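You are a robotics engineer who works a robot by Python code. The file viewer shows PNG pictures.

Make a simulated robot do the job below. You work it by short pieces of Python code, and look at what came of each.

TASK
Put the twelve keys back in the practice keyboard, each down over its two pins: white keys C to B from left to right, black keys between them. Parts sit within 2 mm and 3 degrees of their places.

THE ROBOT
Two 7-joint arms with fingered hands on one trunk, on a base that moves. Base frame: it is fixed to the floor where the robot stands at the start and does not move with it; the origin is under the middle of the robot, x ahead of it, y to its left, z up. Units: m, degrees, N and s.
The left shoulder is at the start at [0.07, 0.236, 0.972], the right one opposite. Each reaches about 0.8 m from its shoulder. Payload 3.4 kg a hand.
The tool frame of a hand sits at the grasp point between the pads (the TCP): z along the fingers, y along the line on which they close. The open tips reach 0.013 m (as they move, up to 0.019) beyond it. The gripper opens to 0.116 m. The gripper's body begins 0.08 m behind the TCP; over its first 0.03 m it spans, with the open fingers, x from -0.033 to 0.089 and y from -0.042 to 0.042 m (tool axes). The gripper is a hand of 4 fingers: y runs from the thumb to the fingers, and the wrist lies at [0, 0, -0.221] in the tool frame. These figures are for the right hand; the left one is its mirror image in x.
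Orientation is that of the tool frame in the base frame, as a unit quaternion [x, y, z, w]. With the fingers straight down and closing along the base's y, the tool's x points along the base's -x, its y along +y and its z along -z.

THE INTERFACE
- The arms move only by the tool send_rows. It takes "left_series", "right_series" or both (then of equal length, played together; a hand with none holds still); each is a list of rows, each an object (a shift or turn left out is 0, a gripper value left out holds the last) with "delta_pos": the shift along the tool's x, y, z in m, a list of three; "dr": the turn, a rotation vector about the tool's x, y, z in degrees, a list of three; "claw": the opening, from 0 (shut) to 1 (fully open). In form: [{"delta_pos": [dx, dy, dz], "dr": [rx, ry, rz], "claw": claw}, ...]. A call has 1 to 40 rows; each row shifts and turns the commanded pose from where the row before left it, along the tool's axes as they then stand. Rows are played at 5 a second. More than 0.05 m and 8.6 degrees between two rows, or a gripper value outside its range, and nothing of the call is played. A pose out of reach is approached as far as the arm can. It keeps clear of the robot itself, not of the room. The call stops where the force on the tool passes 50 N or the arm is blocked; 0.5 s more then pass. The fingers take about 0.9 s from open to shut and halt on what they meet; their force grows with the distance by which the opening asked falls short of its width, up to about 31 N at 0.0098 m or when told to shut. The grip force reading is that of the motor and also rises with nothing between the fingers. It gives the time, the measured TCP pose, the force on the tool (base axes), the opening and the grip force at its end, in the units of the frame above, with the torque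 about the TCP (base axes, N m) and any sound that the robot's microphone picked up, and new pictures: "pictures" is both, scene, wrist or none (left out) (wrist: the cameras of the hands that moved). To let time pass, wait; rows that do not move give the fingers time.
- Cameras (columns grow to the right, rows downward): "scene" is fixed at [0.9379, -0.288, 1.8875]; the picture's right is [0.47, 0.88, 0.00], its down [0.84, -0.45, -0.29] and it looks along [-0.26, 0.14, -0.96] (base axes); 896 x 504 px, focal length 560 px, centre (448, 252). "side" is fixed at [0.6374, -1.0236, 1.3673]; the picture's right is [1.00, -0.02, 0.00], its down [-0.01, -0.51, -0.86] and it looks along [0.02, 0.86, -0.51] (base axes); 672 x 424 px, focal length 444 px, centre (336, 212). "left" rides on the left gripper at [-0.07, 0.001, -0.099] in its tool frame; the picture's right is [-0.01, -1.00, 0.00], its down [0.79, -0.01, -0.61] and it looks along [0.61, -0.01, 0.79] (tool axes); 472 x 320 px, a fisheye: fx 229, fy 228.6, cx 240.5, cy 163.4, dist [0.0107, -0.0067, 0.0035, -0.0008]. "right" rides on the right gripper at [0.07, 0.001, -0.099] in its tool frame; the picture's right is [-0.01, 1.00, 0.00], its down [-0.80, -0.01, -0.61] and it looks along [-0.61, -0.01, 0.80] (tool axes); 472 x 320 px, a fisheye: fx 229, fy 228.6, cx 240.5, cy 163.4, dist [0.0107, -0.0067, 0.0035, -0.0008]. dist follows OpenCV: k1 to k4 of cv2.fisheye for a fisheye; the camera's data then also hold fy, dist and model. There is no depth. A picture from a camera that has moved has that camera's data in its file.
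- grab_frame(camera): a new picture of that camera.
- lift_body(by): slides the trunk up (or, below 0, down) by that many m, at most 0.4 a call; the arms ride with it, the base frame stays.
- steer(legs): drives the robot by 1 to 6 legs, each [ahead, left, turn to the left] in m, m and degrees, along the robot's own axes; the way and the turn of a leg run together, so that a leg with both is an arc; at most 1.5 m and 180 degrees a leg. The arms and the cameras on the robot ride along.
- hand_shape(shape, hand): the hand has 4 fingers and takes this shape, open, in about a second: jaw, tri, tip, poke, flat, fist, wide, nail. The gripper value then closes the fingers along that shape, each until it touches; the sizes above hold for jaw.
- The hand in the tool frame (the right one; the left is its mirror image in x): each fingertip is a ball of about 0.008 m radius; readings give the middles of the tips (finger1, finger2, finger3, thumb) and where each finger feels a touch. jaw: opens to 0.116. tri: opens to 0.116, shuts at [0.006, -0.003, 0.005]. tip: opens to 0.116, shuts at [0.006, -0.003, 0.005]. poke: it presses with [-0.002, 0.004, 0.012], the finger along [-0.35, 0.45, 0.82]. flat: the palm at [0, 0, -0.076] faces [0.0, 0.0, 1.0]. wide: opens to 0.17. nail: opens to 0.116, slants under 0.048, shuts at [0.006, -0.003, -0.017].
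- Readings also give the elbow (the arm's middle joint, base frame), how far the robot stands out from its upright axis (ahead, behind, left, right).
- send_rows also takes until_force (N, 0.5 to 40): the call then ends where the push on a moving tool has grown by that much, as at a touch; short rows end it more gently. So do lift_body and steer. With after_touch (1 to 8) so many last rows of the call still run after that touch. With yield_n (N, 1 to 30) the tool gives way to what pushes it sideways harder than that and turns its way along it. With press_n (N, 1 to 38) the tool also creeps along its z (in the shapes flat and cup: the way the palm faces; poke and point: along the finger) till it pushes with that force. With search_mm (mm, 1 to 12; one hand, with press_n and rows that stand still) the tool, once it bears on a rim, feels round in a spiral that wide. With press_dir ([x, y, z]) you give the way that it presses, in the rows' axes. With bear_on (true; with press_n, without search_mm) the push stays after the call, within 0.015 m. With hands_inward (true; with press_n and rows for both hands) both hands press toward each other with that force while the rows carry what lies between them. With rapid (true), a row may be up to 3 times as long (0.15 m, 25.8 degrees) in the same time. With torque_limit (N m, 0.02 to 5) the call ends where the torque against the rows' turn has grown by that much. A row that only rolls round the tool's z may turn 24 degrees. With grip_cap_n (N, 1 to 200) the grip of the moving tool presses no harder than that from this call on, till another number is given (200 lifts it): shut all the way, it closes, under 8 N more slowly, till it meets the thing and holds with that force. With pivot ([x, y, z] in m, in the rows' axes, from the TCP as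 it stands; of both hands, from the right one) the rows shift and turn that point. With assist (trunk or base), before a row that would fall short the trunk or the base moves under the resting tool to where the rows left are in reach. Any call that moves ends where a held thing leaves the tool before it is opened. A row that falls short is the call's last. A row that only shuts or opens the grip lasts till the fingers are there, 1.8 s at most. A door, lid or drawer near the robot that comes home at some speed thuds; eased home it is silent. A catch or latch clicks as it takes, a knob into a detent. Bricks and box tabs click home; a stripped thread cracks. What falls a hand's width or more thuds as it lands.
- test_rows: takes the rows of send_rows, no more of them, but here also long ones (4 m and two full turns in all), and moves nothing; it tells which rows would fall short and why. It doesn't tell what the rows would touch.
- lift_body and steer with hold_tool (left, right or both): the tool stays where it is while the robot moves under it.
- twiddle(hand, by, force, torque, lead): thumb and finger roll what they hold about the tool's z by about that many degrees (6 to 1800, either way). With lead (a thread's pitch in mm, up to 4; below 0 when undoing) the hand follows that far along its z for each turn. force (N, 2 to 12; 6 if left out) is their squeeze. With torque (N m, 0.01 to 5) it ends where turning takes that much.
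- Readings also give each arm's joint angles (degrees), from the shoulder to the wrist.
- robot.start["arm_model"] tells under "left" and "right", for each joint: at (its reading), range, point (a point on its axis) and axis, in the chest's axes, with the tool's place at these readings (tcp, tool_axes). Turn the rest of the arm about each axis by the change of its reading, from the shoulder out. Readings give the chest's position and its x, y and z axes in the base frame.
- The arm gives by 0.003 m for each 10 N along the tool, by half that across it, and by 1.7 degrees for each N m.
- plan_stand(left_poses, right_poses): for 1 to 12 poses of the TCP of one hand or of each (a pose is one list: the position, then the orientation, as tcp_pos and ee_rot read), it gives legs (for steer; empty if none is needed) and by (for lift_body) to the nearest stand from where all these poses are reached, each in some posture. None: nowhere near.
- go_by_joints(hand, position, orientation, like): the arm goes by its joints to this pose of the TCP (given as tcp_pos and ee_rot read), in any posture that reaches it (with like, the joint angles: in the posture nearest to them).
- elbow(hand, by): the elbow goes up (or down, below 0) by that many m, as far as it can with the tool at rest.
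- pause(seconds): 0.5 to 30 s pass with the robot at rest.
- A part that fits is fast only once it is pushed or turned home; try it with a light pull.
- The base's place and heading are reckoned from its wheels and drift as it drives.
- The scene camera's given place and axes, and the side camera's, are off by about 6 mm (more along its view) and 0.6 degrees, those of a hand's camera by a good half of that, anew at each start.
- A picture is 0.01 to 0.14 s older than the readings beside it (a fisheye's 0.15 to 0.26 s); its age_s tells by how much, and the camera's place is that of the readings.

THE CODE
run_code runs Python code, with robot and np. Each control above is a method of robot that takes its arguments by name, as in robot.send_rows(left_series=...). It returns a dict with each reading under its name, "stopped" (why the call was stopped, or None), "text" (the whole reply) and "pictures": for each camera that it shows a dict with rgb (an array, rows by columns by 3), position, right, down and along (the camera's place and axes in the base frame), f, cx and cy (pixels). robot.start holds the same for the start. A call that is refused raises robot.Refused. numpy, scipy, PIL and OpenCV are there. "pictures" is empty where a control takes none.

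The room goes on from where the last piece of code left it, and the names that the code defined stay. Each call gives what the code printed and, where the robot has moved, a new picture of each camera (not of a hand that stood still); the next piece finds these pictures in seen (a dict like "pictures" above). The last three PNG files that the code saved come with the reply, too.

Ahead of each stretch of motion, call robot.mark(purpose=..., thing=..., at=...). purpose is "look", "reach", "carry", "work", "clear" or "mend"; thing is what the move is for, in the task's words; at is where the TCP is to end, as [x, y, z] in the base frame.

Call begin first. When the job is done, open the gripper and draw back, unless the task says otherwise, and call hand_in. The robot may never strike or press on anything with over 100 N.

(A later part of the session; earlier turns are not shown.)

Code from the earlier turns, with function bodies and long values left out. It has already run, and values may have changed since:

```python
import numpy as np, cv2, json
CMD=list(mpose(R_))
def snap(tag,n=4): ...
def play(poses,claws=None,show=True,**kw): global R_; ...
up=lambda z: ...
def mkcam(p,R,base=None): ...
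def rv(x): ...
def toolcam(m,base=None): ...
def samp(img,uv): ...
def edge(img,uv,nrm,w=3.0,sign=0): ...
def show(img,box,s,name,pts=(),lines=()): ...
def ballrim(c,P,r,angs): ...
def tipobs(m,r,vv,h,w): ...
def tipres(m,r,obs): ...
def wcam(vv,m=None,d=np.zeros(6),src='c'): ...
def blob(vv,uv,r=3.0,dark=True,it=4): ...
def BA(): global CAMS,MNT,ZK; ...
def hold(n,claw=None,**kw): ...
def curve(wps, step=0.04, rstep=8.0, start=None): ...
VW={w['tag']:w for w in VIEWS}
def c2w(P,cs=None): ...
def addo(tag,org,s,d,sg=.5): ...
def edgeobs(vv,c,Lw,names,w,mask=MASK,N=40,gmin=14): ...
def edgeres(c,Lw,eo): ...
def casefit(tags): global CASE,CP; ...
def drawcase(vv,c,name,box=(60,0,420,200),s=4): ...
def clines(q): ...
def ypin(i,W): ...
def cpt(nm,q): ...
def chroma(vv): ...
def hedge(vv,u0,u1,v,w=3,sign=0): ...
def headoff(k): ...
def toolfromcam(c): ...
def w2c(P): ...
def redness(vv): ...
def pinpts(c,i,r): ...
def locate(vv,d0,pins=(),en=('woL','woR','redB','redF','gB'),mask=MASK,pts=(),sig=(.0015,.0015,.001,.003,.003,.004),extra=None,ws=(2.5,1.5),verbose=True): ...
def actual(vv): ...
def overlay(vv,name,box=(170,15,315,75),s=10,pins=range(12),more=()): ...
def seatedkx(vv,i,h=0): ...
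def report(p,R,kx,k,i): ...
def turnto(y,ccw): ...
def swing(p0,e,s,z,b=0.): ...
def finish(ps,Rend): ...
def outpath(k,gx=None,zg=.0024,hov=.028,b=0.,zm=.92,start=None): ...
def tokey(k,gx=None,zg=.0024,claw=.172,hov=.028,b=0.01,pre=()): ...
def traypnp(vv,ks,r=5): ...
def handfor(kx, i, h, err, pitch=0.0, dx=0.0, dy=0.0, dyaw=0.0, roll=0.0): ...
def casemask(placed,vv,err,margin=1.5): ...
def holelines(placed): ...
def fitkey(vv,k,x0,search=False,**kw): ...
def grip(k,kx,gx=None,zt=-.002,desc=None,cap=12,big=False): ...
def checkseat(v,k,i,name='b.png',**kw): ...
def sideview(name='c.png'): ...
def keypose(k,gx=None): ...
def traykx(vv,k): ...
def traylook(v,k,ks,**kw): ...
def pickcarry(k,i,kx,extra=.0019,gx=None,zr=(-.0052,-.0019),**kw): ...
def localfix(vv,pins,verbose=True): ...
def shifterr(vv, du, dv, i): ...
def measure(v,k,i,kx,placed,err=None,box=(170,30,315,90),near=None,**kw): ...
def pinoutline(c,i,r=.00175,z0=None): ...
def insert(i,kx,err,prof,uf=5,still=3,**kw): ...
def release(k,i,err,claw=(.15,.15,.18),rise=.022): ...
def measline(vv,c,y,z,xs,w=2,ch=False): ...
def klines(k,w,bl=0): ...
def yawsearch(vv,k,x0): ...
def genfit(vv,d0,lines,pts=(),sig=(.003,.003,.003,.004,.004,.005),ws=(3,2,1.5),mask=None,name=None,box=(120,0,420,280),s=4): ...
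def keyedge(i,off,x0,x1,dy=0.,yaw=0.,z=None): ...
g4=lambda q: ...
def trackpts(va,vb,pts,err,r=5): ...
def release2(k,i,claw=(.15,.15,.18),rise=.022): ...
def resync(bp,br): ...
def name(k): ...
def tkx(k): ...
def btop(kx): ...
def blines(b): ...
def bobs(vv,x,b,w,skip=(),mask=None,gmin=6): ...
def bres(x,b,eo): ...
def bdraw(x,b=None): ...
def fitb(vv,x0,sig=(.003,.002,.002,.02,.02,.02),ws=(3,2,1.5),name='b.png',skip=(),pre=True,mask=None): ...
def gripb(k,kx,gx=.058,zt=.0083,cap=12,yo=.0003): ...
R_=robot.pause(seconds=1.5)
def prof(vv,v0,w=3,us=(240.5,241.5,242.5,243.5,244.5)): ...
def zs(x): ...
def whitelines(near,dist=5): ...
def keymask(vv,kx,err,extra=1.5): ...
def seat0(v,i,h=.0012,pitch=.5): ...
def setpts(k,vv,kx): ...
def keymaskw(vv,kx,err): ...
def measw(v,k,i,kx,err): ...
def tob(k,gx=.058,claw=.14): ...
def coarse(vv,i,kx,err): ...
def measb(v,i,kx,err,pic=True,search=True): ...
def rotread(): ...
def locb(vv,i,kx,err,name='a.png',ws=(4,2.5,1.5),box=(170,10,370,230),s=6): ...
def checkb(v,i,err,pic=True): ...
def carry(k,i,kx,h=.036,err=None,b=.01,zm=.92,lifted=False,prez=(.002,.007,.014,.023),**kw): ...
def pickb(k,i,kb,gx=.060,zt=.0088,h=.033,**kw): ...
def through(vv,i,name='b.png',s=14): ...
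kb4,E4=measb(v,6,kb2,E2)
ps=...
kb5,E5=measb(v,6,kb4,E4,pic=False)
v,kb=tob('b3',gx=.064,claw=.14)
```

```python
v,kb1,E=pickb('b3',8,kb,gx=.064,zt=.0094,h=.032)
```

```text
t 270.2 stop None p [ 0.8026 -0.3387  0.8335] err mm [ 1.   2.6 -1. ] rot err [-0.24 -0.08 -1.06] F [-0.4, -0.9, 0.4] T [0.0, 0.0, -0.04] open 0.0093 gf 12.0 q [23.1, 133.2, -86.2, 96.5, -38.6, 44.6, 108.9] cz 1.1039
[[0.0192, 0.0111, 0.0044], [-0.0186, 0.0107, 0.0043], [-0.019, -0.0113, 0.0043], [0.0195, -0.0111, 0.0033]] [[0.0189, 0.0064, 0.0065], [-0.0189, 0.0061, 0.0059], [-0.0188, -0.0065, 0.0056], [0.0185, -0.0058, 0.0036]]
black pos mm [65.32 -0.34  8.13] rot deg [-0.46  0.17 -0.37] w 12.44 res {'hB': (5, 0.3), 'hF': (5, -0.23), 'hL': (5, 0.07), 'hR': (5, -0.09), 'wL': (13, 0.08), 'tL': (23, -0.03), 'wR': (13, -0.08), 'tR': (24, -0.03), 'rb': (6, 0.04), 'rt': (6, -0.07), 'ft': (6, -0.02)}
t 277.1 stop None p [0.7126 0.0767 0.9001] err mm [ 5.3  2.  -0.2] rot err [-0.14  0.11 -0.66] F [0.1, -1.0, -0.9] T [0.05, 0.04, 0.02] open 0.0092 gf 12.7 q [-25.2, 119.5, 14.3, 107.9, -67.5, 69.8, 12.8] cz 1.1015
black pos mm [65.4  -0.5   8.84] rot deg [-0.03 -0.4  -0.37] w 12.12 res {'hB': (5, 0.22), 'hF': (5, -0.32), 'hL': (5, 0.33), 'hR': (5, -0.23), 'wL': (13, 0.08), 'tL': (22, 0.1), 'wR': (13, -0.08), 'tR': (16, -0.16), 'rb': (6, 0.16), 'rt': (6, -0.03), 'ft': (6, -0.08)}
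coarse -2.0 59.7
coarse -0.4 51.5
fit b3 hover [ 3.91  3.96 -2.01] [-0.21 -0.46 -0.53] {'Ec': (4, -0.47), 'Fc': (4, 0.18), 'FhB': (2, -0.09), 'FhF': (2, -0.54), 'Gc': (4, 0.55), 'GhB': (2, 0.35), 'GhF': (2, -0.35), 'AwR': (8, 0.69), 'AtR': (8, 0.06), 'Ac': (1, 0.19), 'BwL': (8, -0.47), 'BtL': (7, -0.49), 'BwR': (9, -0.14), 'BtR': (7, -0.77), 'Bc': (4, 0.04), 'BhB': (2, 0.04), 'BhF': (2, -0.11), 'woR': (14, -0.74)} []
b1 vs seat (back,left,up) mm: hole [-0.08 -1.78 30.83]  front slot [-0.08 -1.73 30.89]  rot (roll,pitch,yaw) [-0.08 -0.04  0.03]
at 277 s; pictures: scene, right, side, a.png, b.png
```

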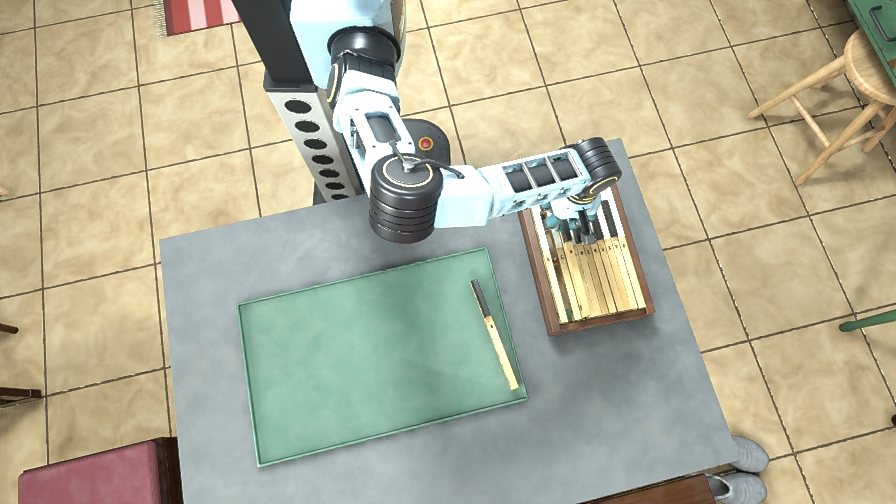

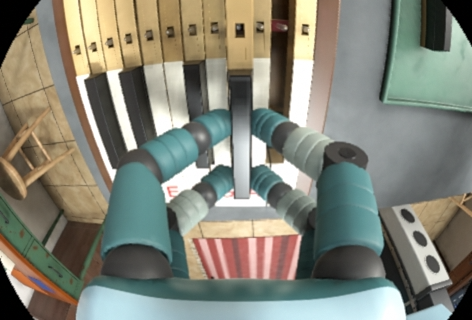

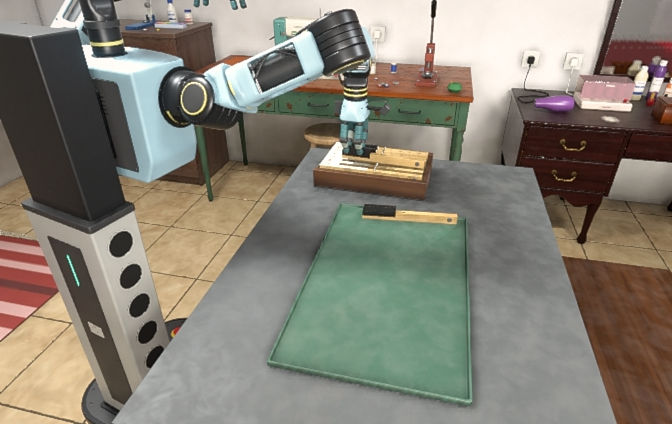

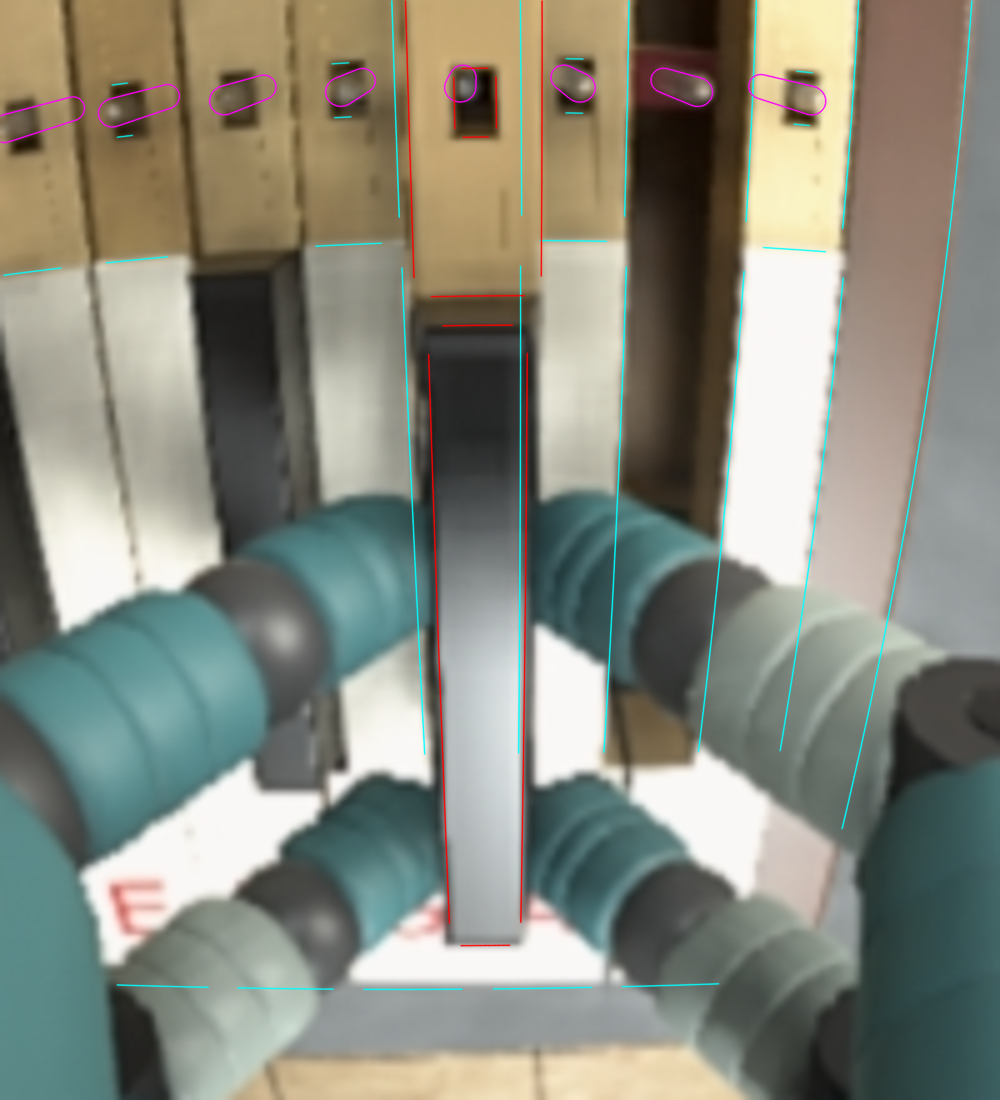

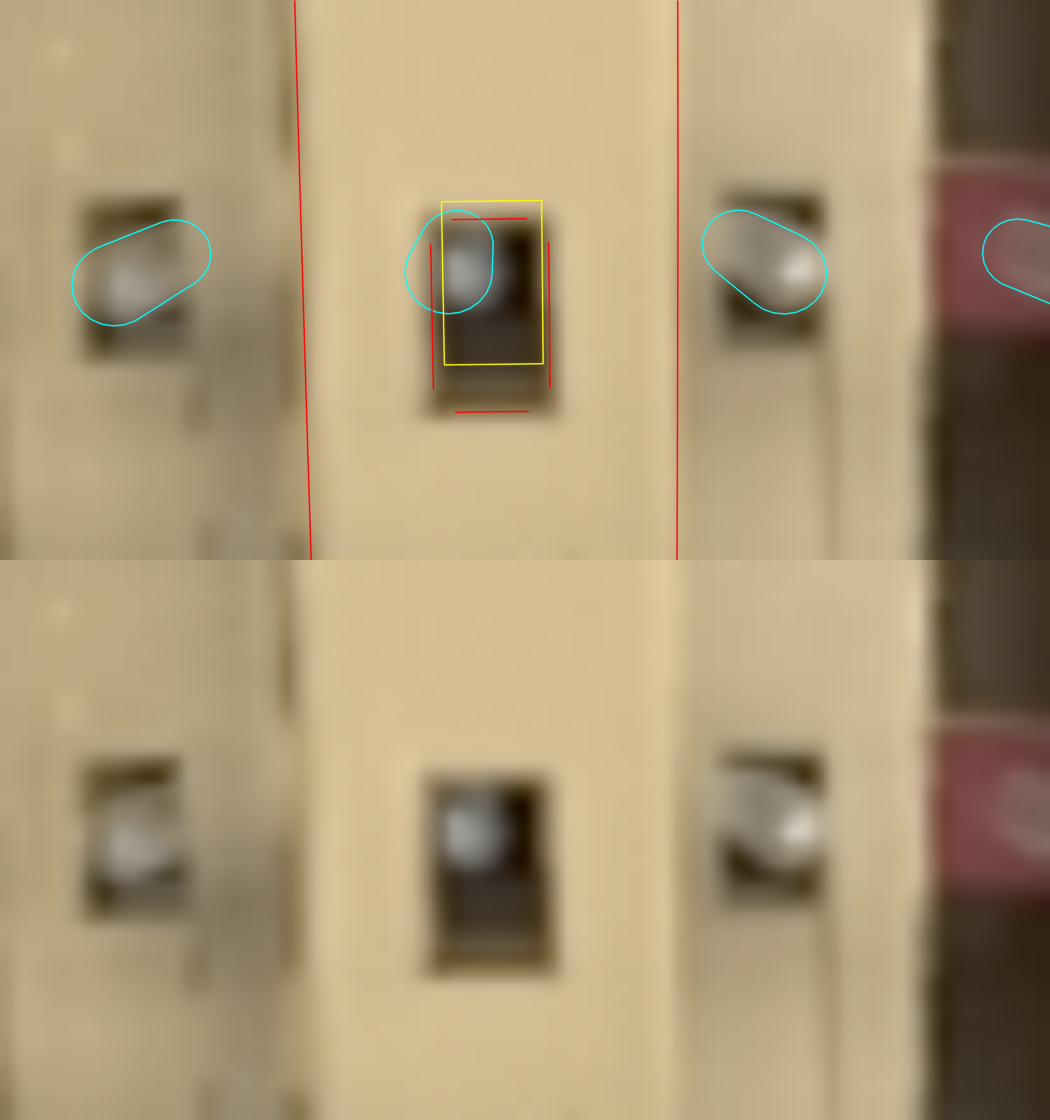

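```python
E=shifterr(v,1.0,0,8); report(*actual(v),kb1,'b1',8)
ps=[handfor(kb1,8,h,E,pitch=pt,dyaw=0,dx=dx,dy=dy,roll=-.08) for h,pt,dx,dy in [(.0305,.2,.0001,-.0009),(.0297,.5,.0003,-.0004),(.029,.8,.0004,-.0002)]]
play(ps+[ps[-1]]*4,until_force=5); print(R_.get('right_mean force'))
v=snap('b3 near',8); VW[v['tag']]=v; kb2,E2=measb(v,8,kb1,E,pic=False)
```

```text
b1 vs seat (back,left,up) mm: hole [-0.07 -1.16 30.83]  front slot [-0.07 -1.12 30.89]  rot (roll,pitch,yaw) [-0.05 -0.04  0.03]
t 278.7 stop None p [0.7131 0.0792 0.8979] err mm [5.3 3.7 0.4] rot err [-0.14 -0.21 -0.57] F [0.3, -0.5, 0.2] T [0.03, 0.04, 0.02] open 0.0092 gf 11.8 q [-26.0, 120.6, 14.4, 108.3, -68.4, 68.8, 14.1] cz 1.1015
[0.54, 0.04, -0.76]
black pos mm [65.44 -0.52  8.79] rot deg [-0.07 -0.4  -0.35] w 12.09 res {'hB': (5, 0.3), 'hF': (5, -0.38), 'hL': (5, 0.14), 'hR': (5, -0.6), 'wL': (13, 0.09), 'tL': (21, -0.01), 'wR': (12, -0.11), 'tR': (15, -0.16), 'rb': (6, 0.21), 'rt': (6, -0.09), 'ft': (6, -0.05)}
coarse 0.4 60.0
coarse 0.0 49.3
fit b3 near [ 3.94  5.16 -2.18] [-0.22 -0.52 -0.62] {'Ec': (4, -0.14), 'Fc': (4, 0.14), 'FhB': (2, -0.05), 'FhF': (2, -0.54), 'Gc': (3, 0.17), 'GhB': (2, 0.16), 'GhF': (2, 0.16), 'AwR': (8, 0.55), 'AtR': (7, -0.02), 'Ac': (2, 0.43), 'AhB': (1, 0.07), 'AhF': (1, 0.17), 'BwL': (8, -0.4), 'BtL': (7, -0.29), 'BwR': (9, -0.19), 'BtR': (7, -0.41), 'Bc': (4, 0.03), 'BhB': (2, -0.13), 'BhF': (2, -0.47), 'woR': (13, -0.74)} []
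b1 vs seat (back,left,up) mm: hole [ 0.28  0.23 28.95]  front slot [ 0.29  0.37 27.75]  rot (roll,pitch,yaw) [-0.14  0.86  0.11]
at 279 s; pictures: scene, right, side, b.png
```

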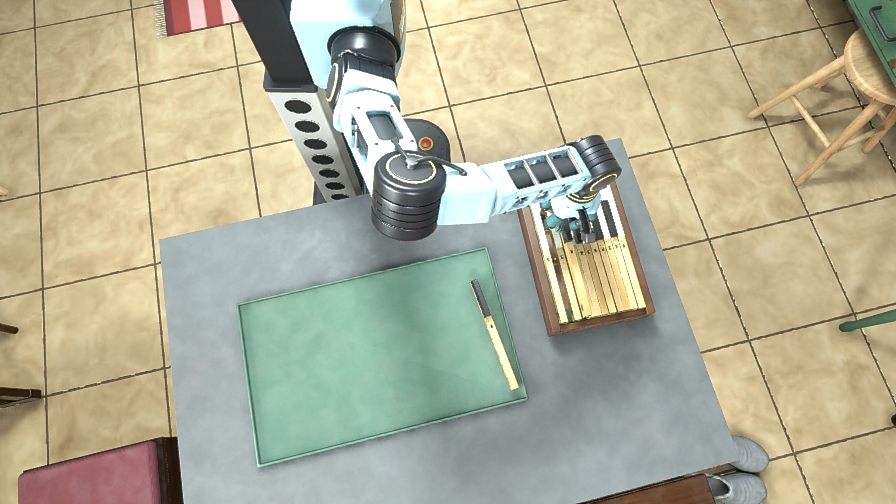

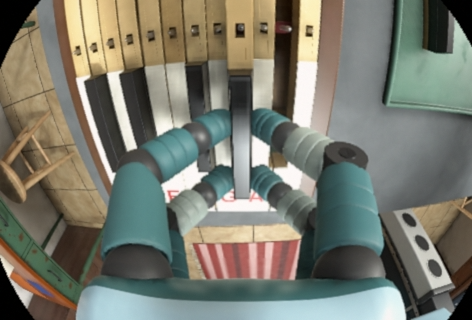

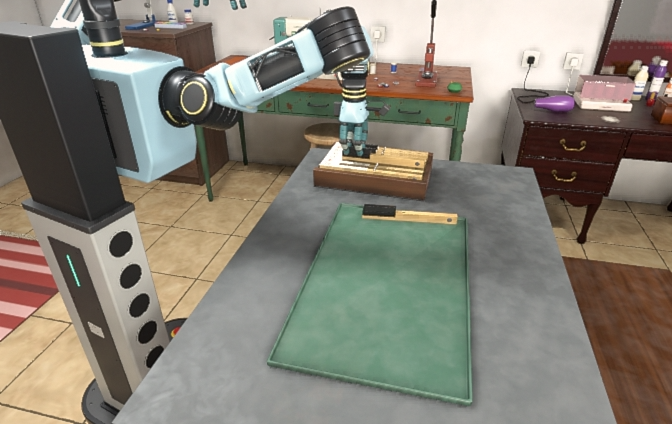

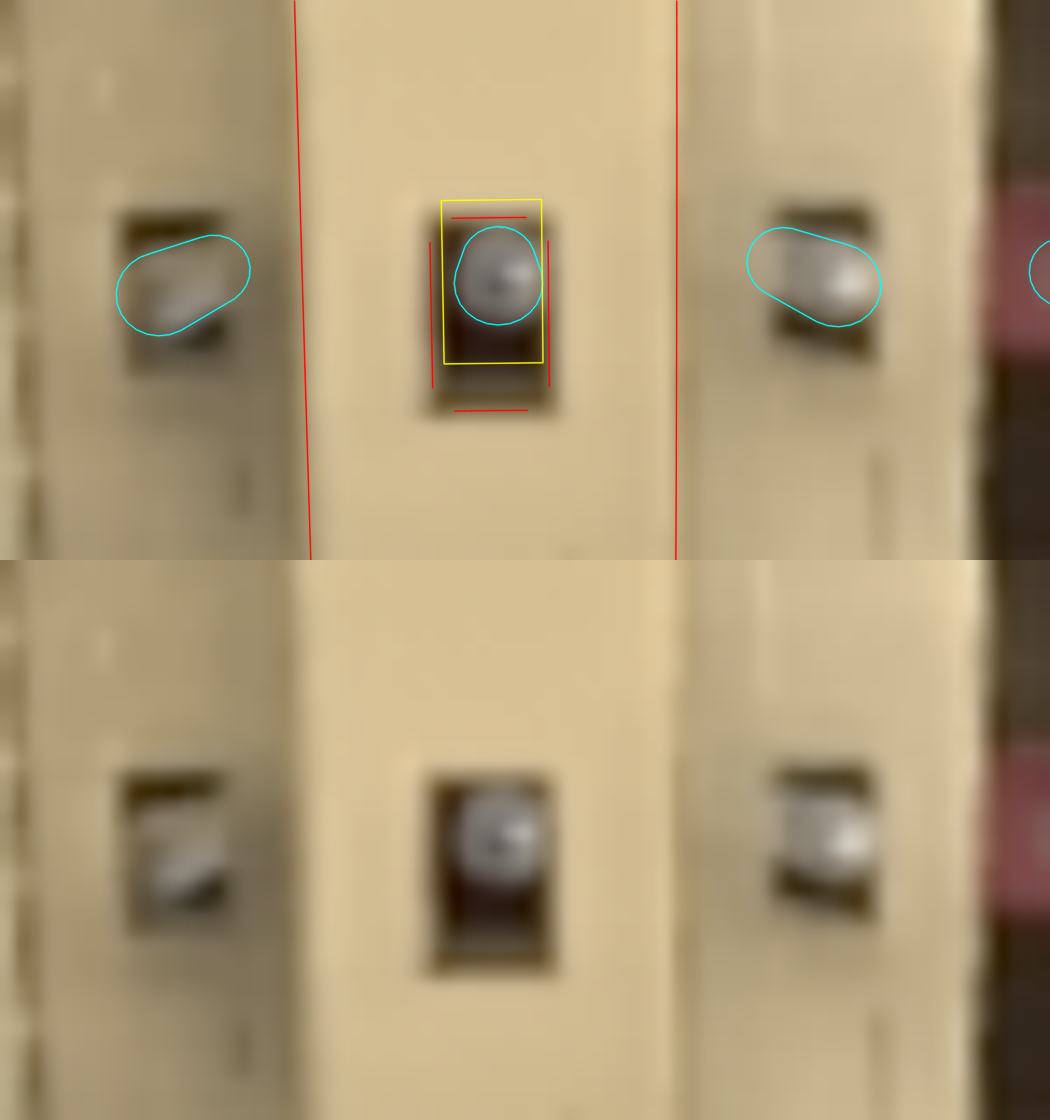

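```python
ps=[handfor(kb2,8,h,E2,pitch=pt,dyaw=0.03,dx=dx,dy=dy,roll=-.1) for h,pt,dx,dy in [(.028,.85,.0004,0),(.0267,.9,.0005,-.0001),(.0247,1.,.0006,-.0002),(.0225,1.1,.0006,-.0002),(.0205,1.1,.0005,-.0002),(.018,1.,.0003,-.0003),(.015,.9,.0002,-.0003),(.012,.9,0,-.0003),(.0095,.85,-.0001,-.0003),(.0078,.85,-.0001,-.0003),(.007,.85,-.0001,-.0003)]]
play(ps+[ps[-1]]*4,until_force=5); print(R_.get('right_mean force'),R_.get('right_touch'))
v=snap('b3 in',8); VW[v['tag']]=v; kb4,E4=measb(v,8,kb2,E2)
```

```text
t 281.9 stop None p [0.7139 0.0788 0.8749] err mm [ 6.5  3.8 -0.6] rot err [-0.02 -0.36 -0.65] F [0.1, -0.3, 0.4] T [0.03, 0.1, 0.05] open 0.0072 gf 12.3 q [-29.1, 120.6, 13.9, 108.3, -69.9, 65.6, 14.4] cz 1.1015
[0.22, -0.29, 0.41] [[0.018, 0.0044, 0.0055], [-0.0197, 0.005, 0.0043], [-0.0189, -0.0057, 0.0052], [0.019, -0.0063, 0.0044]]
black pos mm [65.25 -0.44 10.4 ] rot deg [-0.11 -1.35 -0.11] w 12.18 res {'hB': (5, -0.17), 'hF': (5, -0.29), 'hL': (5, 0.04), 'hR': (5, -0.52), 'wL': (13, -0.02), 'tL': (20, -0.33), 'wR': (13, -0.08), 'tR': (24, 0.14), 'rb': (6, 0.33), 'rt': (6, 0.1), 'ft': (6, 0.04)}
coarse 0.0 59.4
coarse 1.6 53.2
fit b3 in [ 5.66  5.05 -1.09] [-0.1  -0.59 -0.77] {'Ec': (4, -0.46), 'Fc': (4, 0.17), 'FhB': (2, 0.14), 'FhF': (2, -0.41), 'Gc': (4, 0.55), 'GhB': (2, 0.09), 'GhF': (2, -0.41), 'AwR': (8, 0.63), 'AtR': (6, -0.13), 'Ac': (2, 0.65), 'AhB': (2, 0.14), 'AhF': (2, -0.25), 'BwL': (8, -0.56), 'BtL': (6, -0.33), 'BwR': (9, -0.18), 'BtR': (6, -0.3), 'Bc': (4, 0.03), 'BhB': (2, -0.2), 'BhF': (2, -0.2), 'woR': (12, -0.9)} []
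b1 vs seat (back,left,up) mm: hole [ 1.24 -0.12  6.5 ]  front slot [1.24 0.47 6.6 ]  rot (roll,pitch,yaw) [-0.06 -0.07  0.42]
at 282 s; pictures: scene, right, side, a.png, b.png
```

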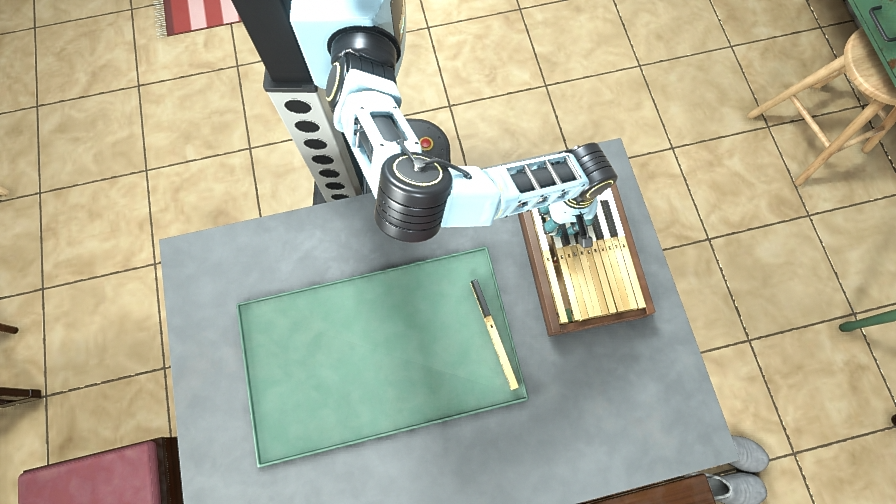

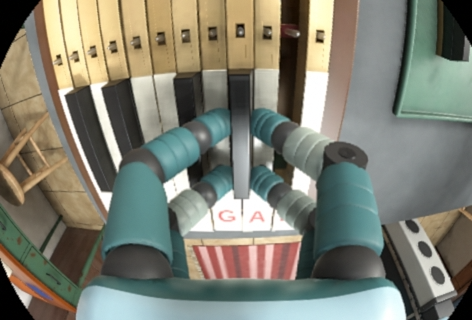

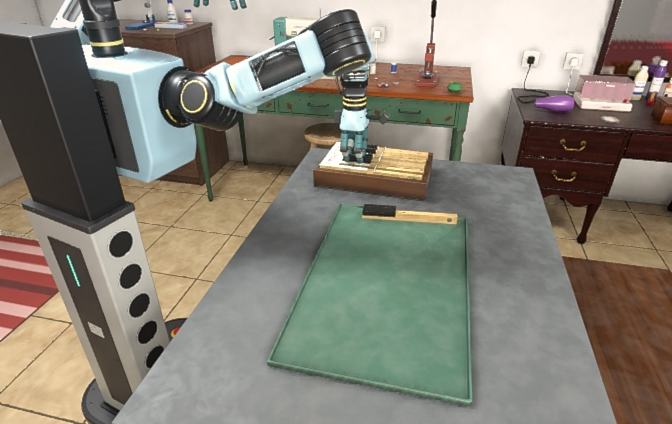

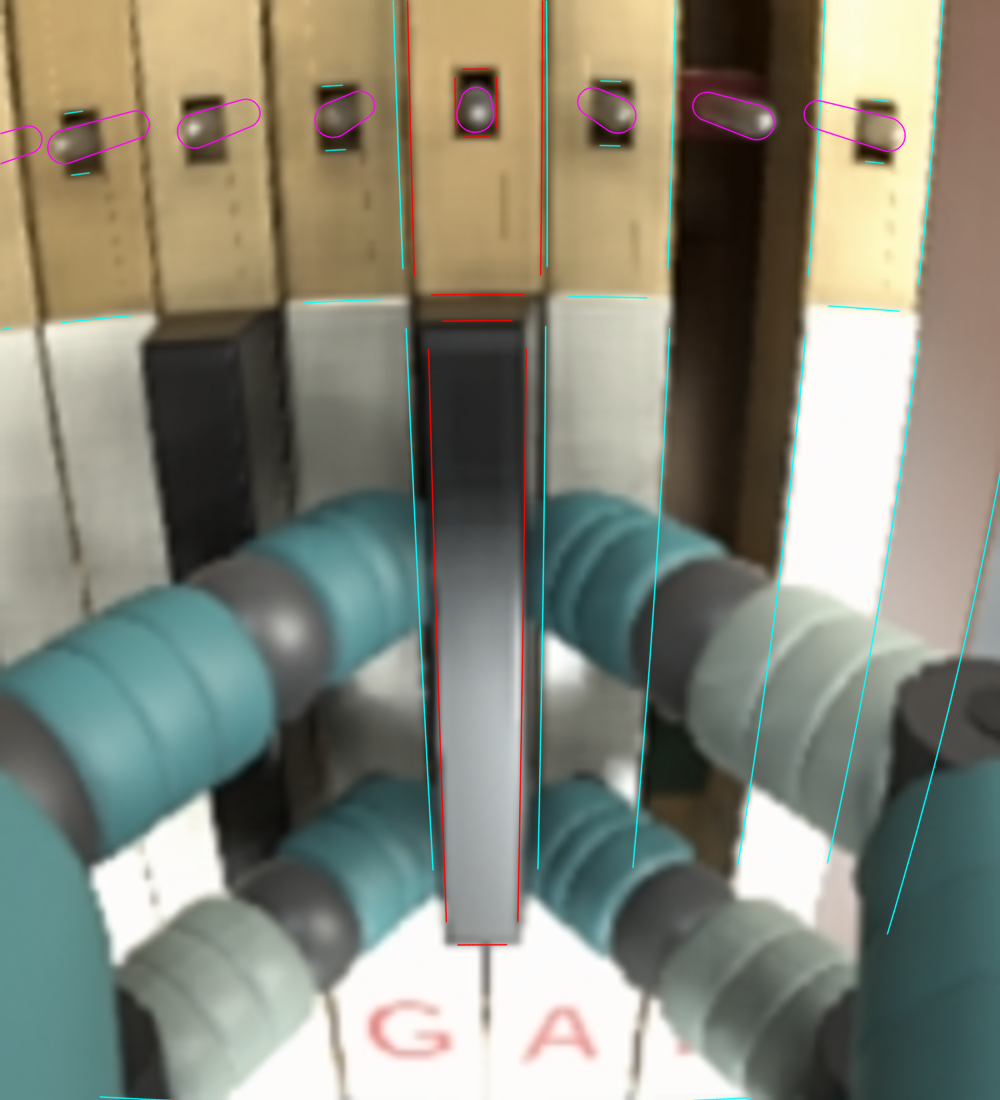

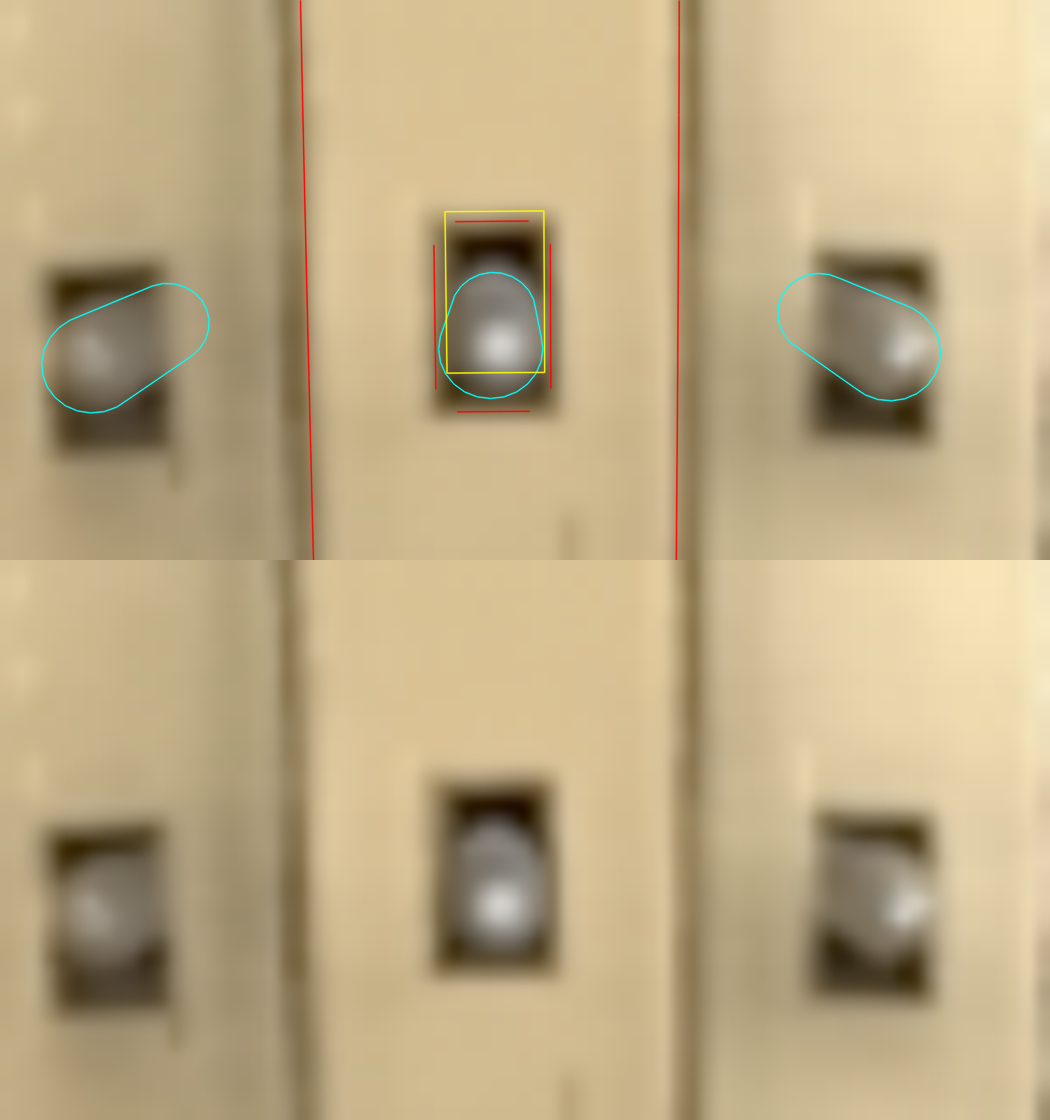

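```python
left=-CMD[1][:,1].copy(); left[2]=0; bk=CMD[1][:,0].copy(); bk[2]=0
ps=[(CMD[0]-bk*x-left*y-up(z),CMD[1].copy()) for x,y,z in ((.0005,.0001,0),(.0011,.0003,0),(.0013,.0003,.0004),(.0013,.0003,.0006))]
play(ps+[ps[-1]]*4,until_force=5); print(R_.get('right_mean force'))
v=snap('b3 in2',8); VW[v['tag']]=v; kb5,E5=measb(v,8,kb4,E4,pic=False)
```

```text
t 283.7 stop None p [0.7135 0.0783 0.8742] err mm [ 7.4  3.2 -0.7] rot err [-0.13 -0.34 -0.76] F [1.0, -1.6, -0.1] T [-0.01, 0.03, -0.04] open 0.0075 gf 11.9 q [-29.3, 120.8, 14.0, 108.4, -69.9, 65.4, 14.8] cz 1.1015
[1.66, -0.79, -0.13]
black pos mm [65.38 -0.27 10.19] rot deg [-0.13 -1.39 -0.1 ] w 12.1 res {'hB': (5, 0.16), 'hF': (5, -0.44), 'hL': (5, 0.32), 'hR': (5, -0.28), 'wL': (13, 0.21), 'tL': (22, -0.19), 'wR': (13, -0.02), 'tR': (23, -0.0), 'rb': (6, 0.27), 'rt': (6, -0.06), 'ft': (6, -0.04)}
coarse 0.4 59.3
coarse 0.4 55.3
fit b3 in2 [ 5.93  5.34 -1.66] [-0.2  -0.66 -0.64] {'Ec': (4, 0.0), 'Fc': (4, 0.35), 'FhB': (2, 0.2), 'FhF': (2, 0.0), 'Gc': (4, -0.27), 'GhB': (2, -0.3), 'GhF': (2, -0.7), 'AwR': (8, 0.76), 'AtR': (7, -0.22), 'Ac': (2, 0.2), 'AhB': (2, -0.3), 'AhF': (2, -0.8), 'BwL': (8, -0.55), 'BtL': (7, -0.33), 'BwR': (9, -0.25), 'BtR': (7, -0.27), 'Bc': (4, 0.43), 'BhB': (2, 0.3), 'BhF': (2, 0.2), 'woR': (12, -1.11)} []
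b1 vs seat (back,left,up) mm: hole [ 0.27 -0.12  5.64]  front slot [0.27 0.3  5.66]  rot (roll,pitch,yaw) [-0.16 -0.01  0.3 ]
at 284 s; pictures: scene, side, b.png
```

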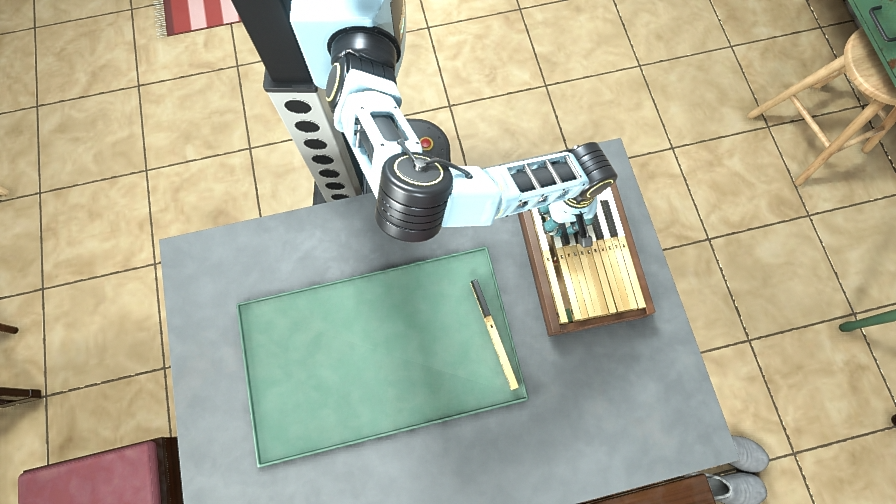

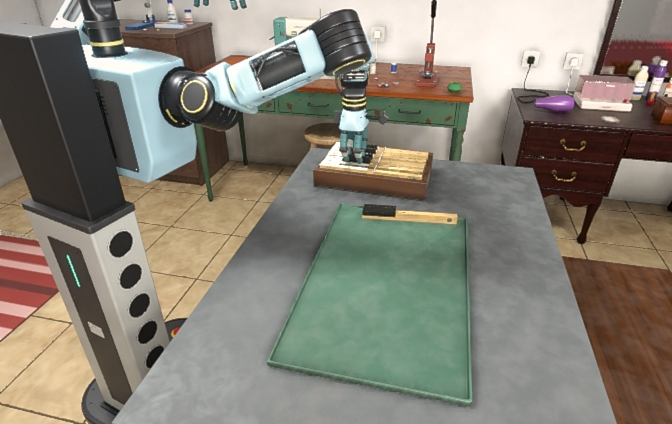

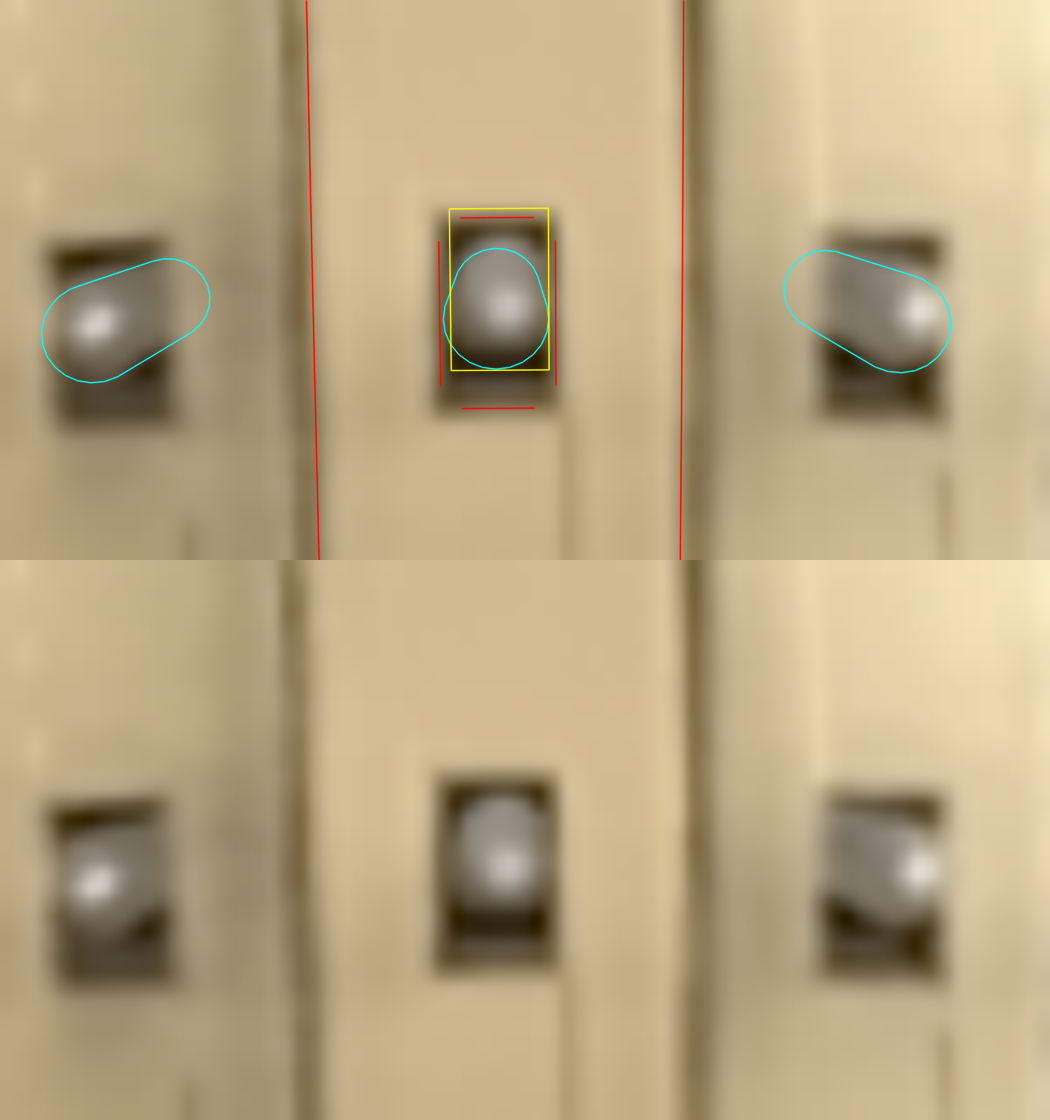

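```python
v=release2('b3',8,claw=(.105,.105,.12,.145))
E6=checkb(v,8,E5); sideview()
```

```text
t 286.1 stop None p [0.7127 0.0773 0.8968] err mm [ 6.6  2.2 -0.1] rot err [-0.09 -0.57 -0.76] F [0.2, 0.3, -0.6] T [0.01, 0.01, 0.0] open 0.0161 gf 0.0 q [-25.7, 120.2, 14.0, 108.3, -68.1, 68.8, 13.6] cz 1.1015
[] None
coarse -0.8 59.9
coarse 0.0 53.2
fit b3 rel [ 5.65  4.94 -0.65] [-0.17 -0.74 -0.77] {'Ec': (4, -0.09), 'Fc': (4, 0.21), 'FhB': (2, 0.21), 'FhF': (2, -0.09), 'Gc': (3, 0.01), 'GhB': (2, 0.11), 'GhF': (2, 0.01), 'AwR': (8, 0.52), 'AtR': (8, 0.29), 'Ac': (1, 0.11), 'BwL': (8, -0.47), 'BtL': (7, -0.43), 'BwR': (9, -0.14), 'BtR': (7, -0.53), 'Bc': (4, -0.34), 'BhB': (2, 0.1), 'BhF': (2, -0.05), 'woR': (13, -0.68)} []
black pos mm [64.88 -0.73 36.2 ] rot deg [-0.06 -0.21 -0.5 ] w 12.55 res {'hB': (5, 0.29), 'hF': (5, -0.25), 'hL': (5, 0.4), 'hR': (5, -0.56), 'tL': (19, -0.07), 'tR': (23, -0.03), 'rb': (6, -0.05), 'ft': (6, 0.18)}
b1 vs seat (back,left,up) mm: hole [ 0.08 -0.18  1.94]  front slot [ 0.08 -0.15  1.18]  rot (roll,pitch,yaw) [-0.01  0.54  0.02]
at 286 s; pictures: scene, right, side, a.png, c.png
```

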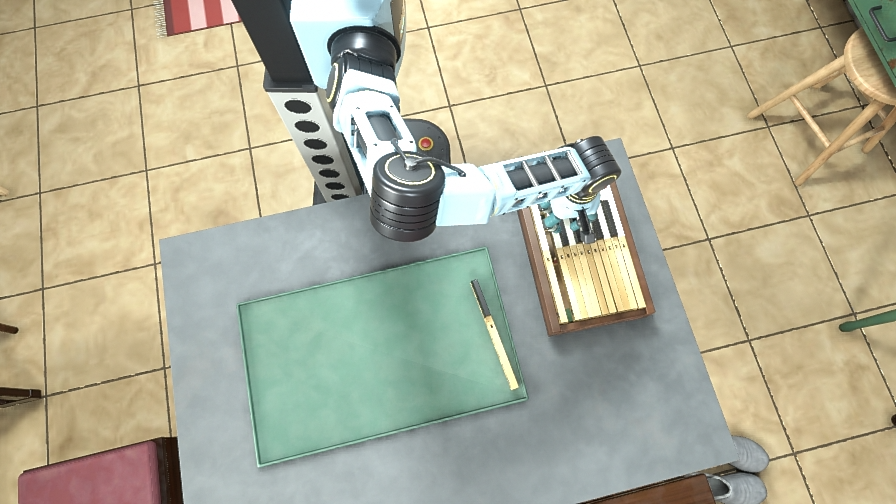

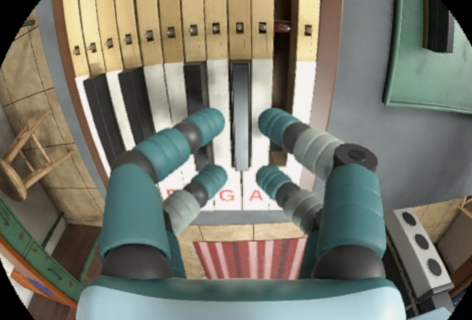

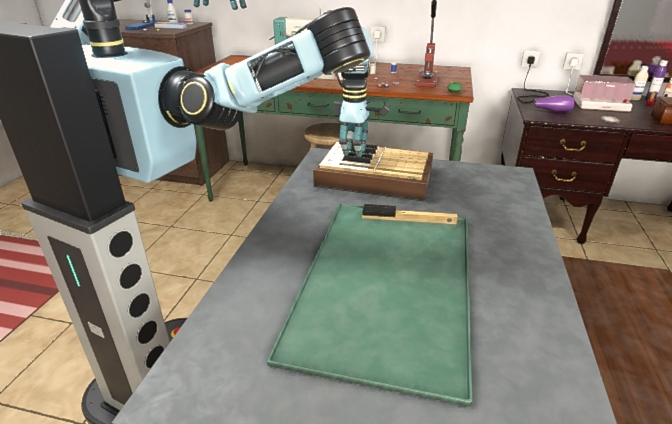

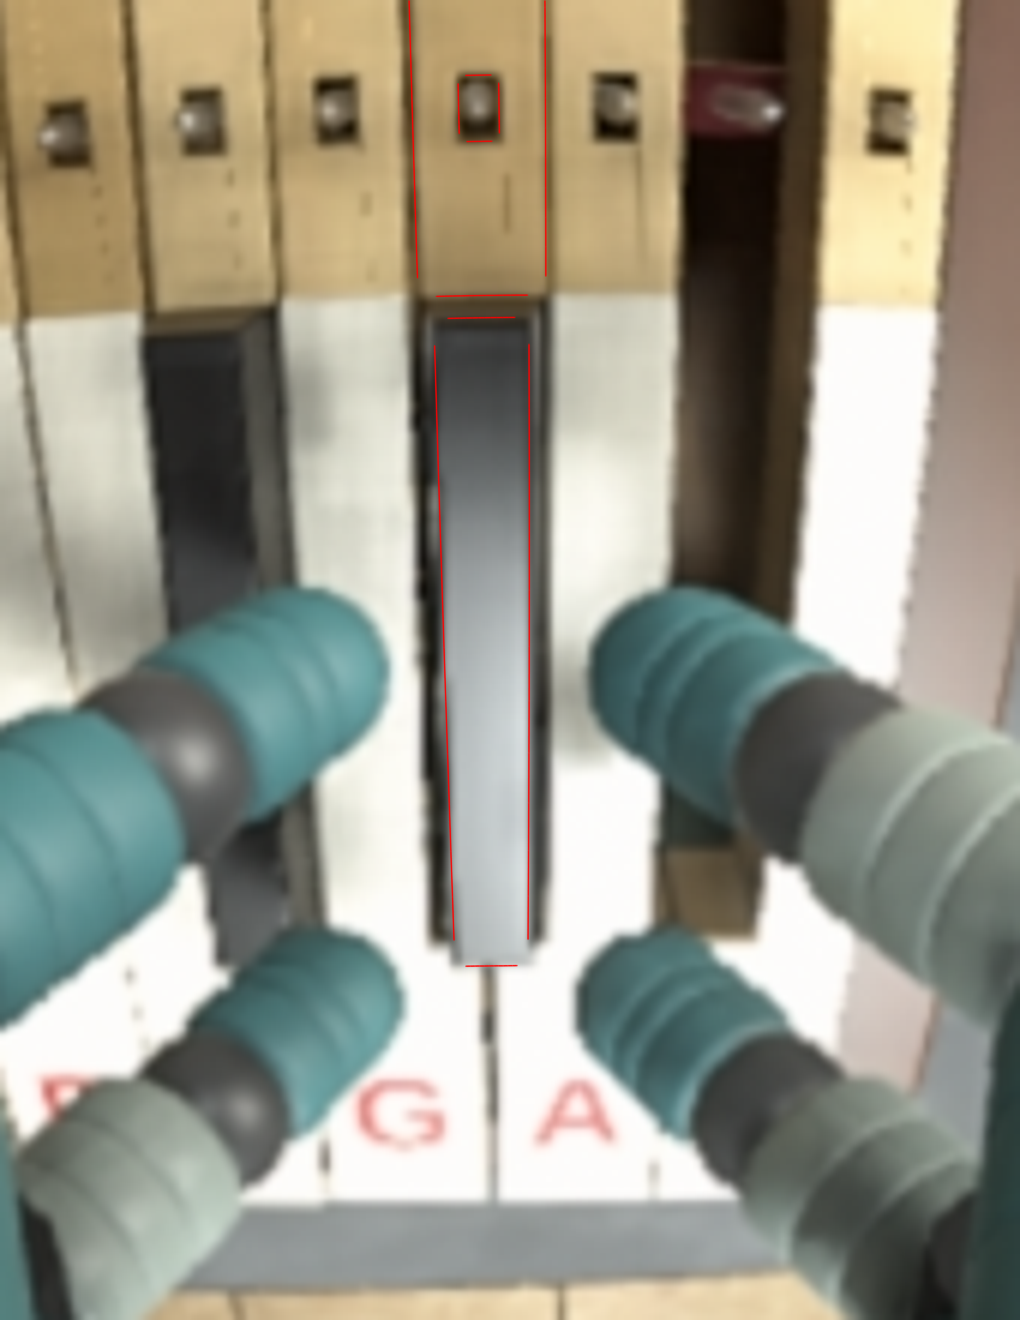

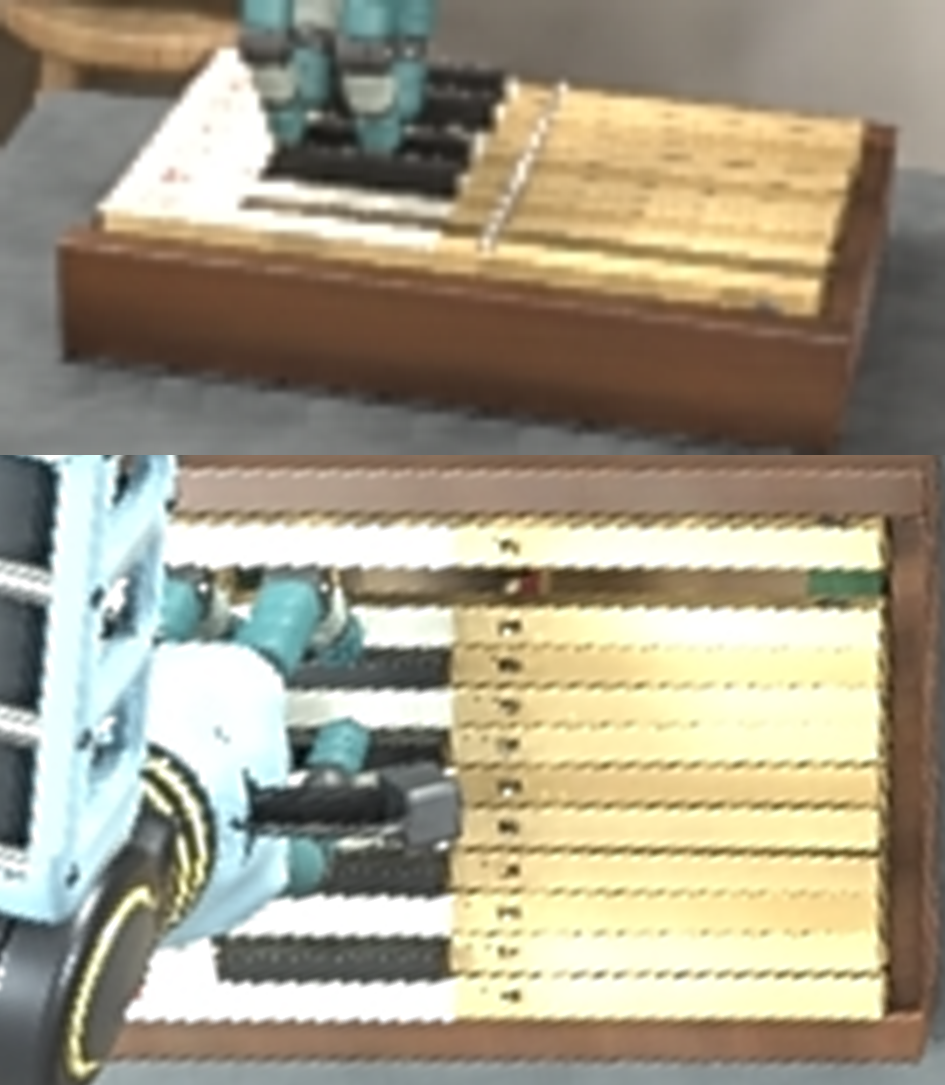

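```python
v,kb=tob('b5',gx=.064,claw=.14)
```

```text
t 288.4 stop None p [ 0.7524 -0.1243  0.8601] err mm [ 2.   0.6 -1.2] rot err [-0.01 -0.11 -0.55] F [0.7, -0.7, 0.5] T [-0.01, -0.01, 0.02] open 0.0161 gf 0.1 q [31.3, 125.9, -57.6, 119.3, -70.6, 59.1, -21.9] cz 1.1026
black pos mm [65.07 -1.41 35.46] rot deg [-0.02  0.16 -0.67] w 12.53 res {'hB': (5, 0.09), 'hF': (5, 0.11), 'hL': (5, -0.03), 'hR': (5, -0.25), 'wL': (14, 0.01), 'tL': (23, 0.0), 'wR': (13, -0.03), 'tR': (24, -0.06), 'rb': (6, -0.01), 'rt': (6, -0.17), 'ft': (6, 0.05)}
at 288 s; pictures: scene, right, side, b.png
```

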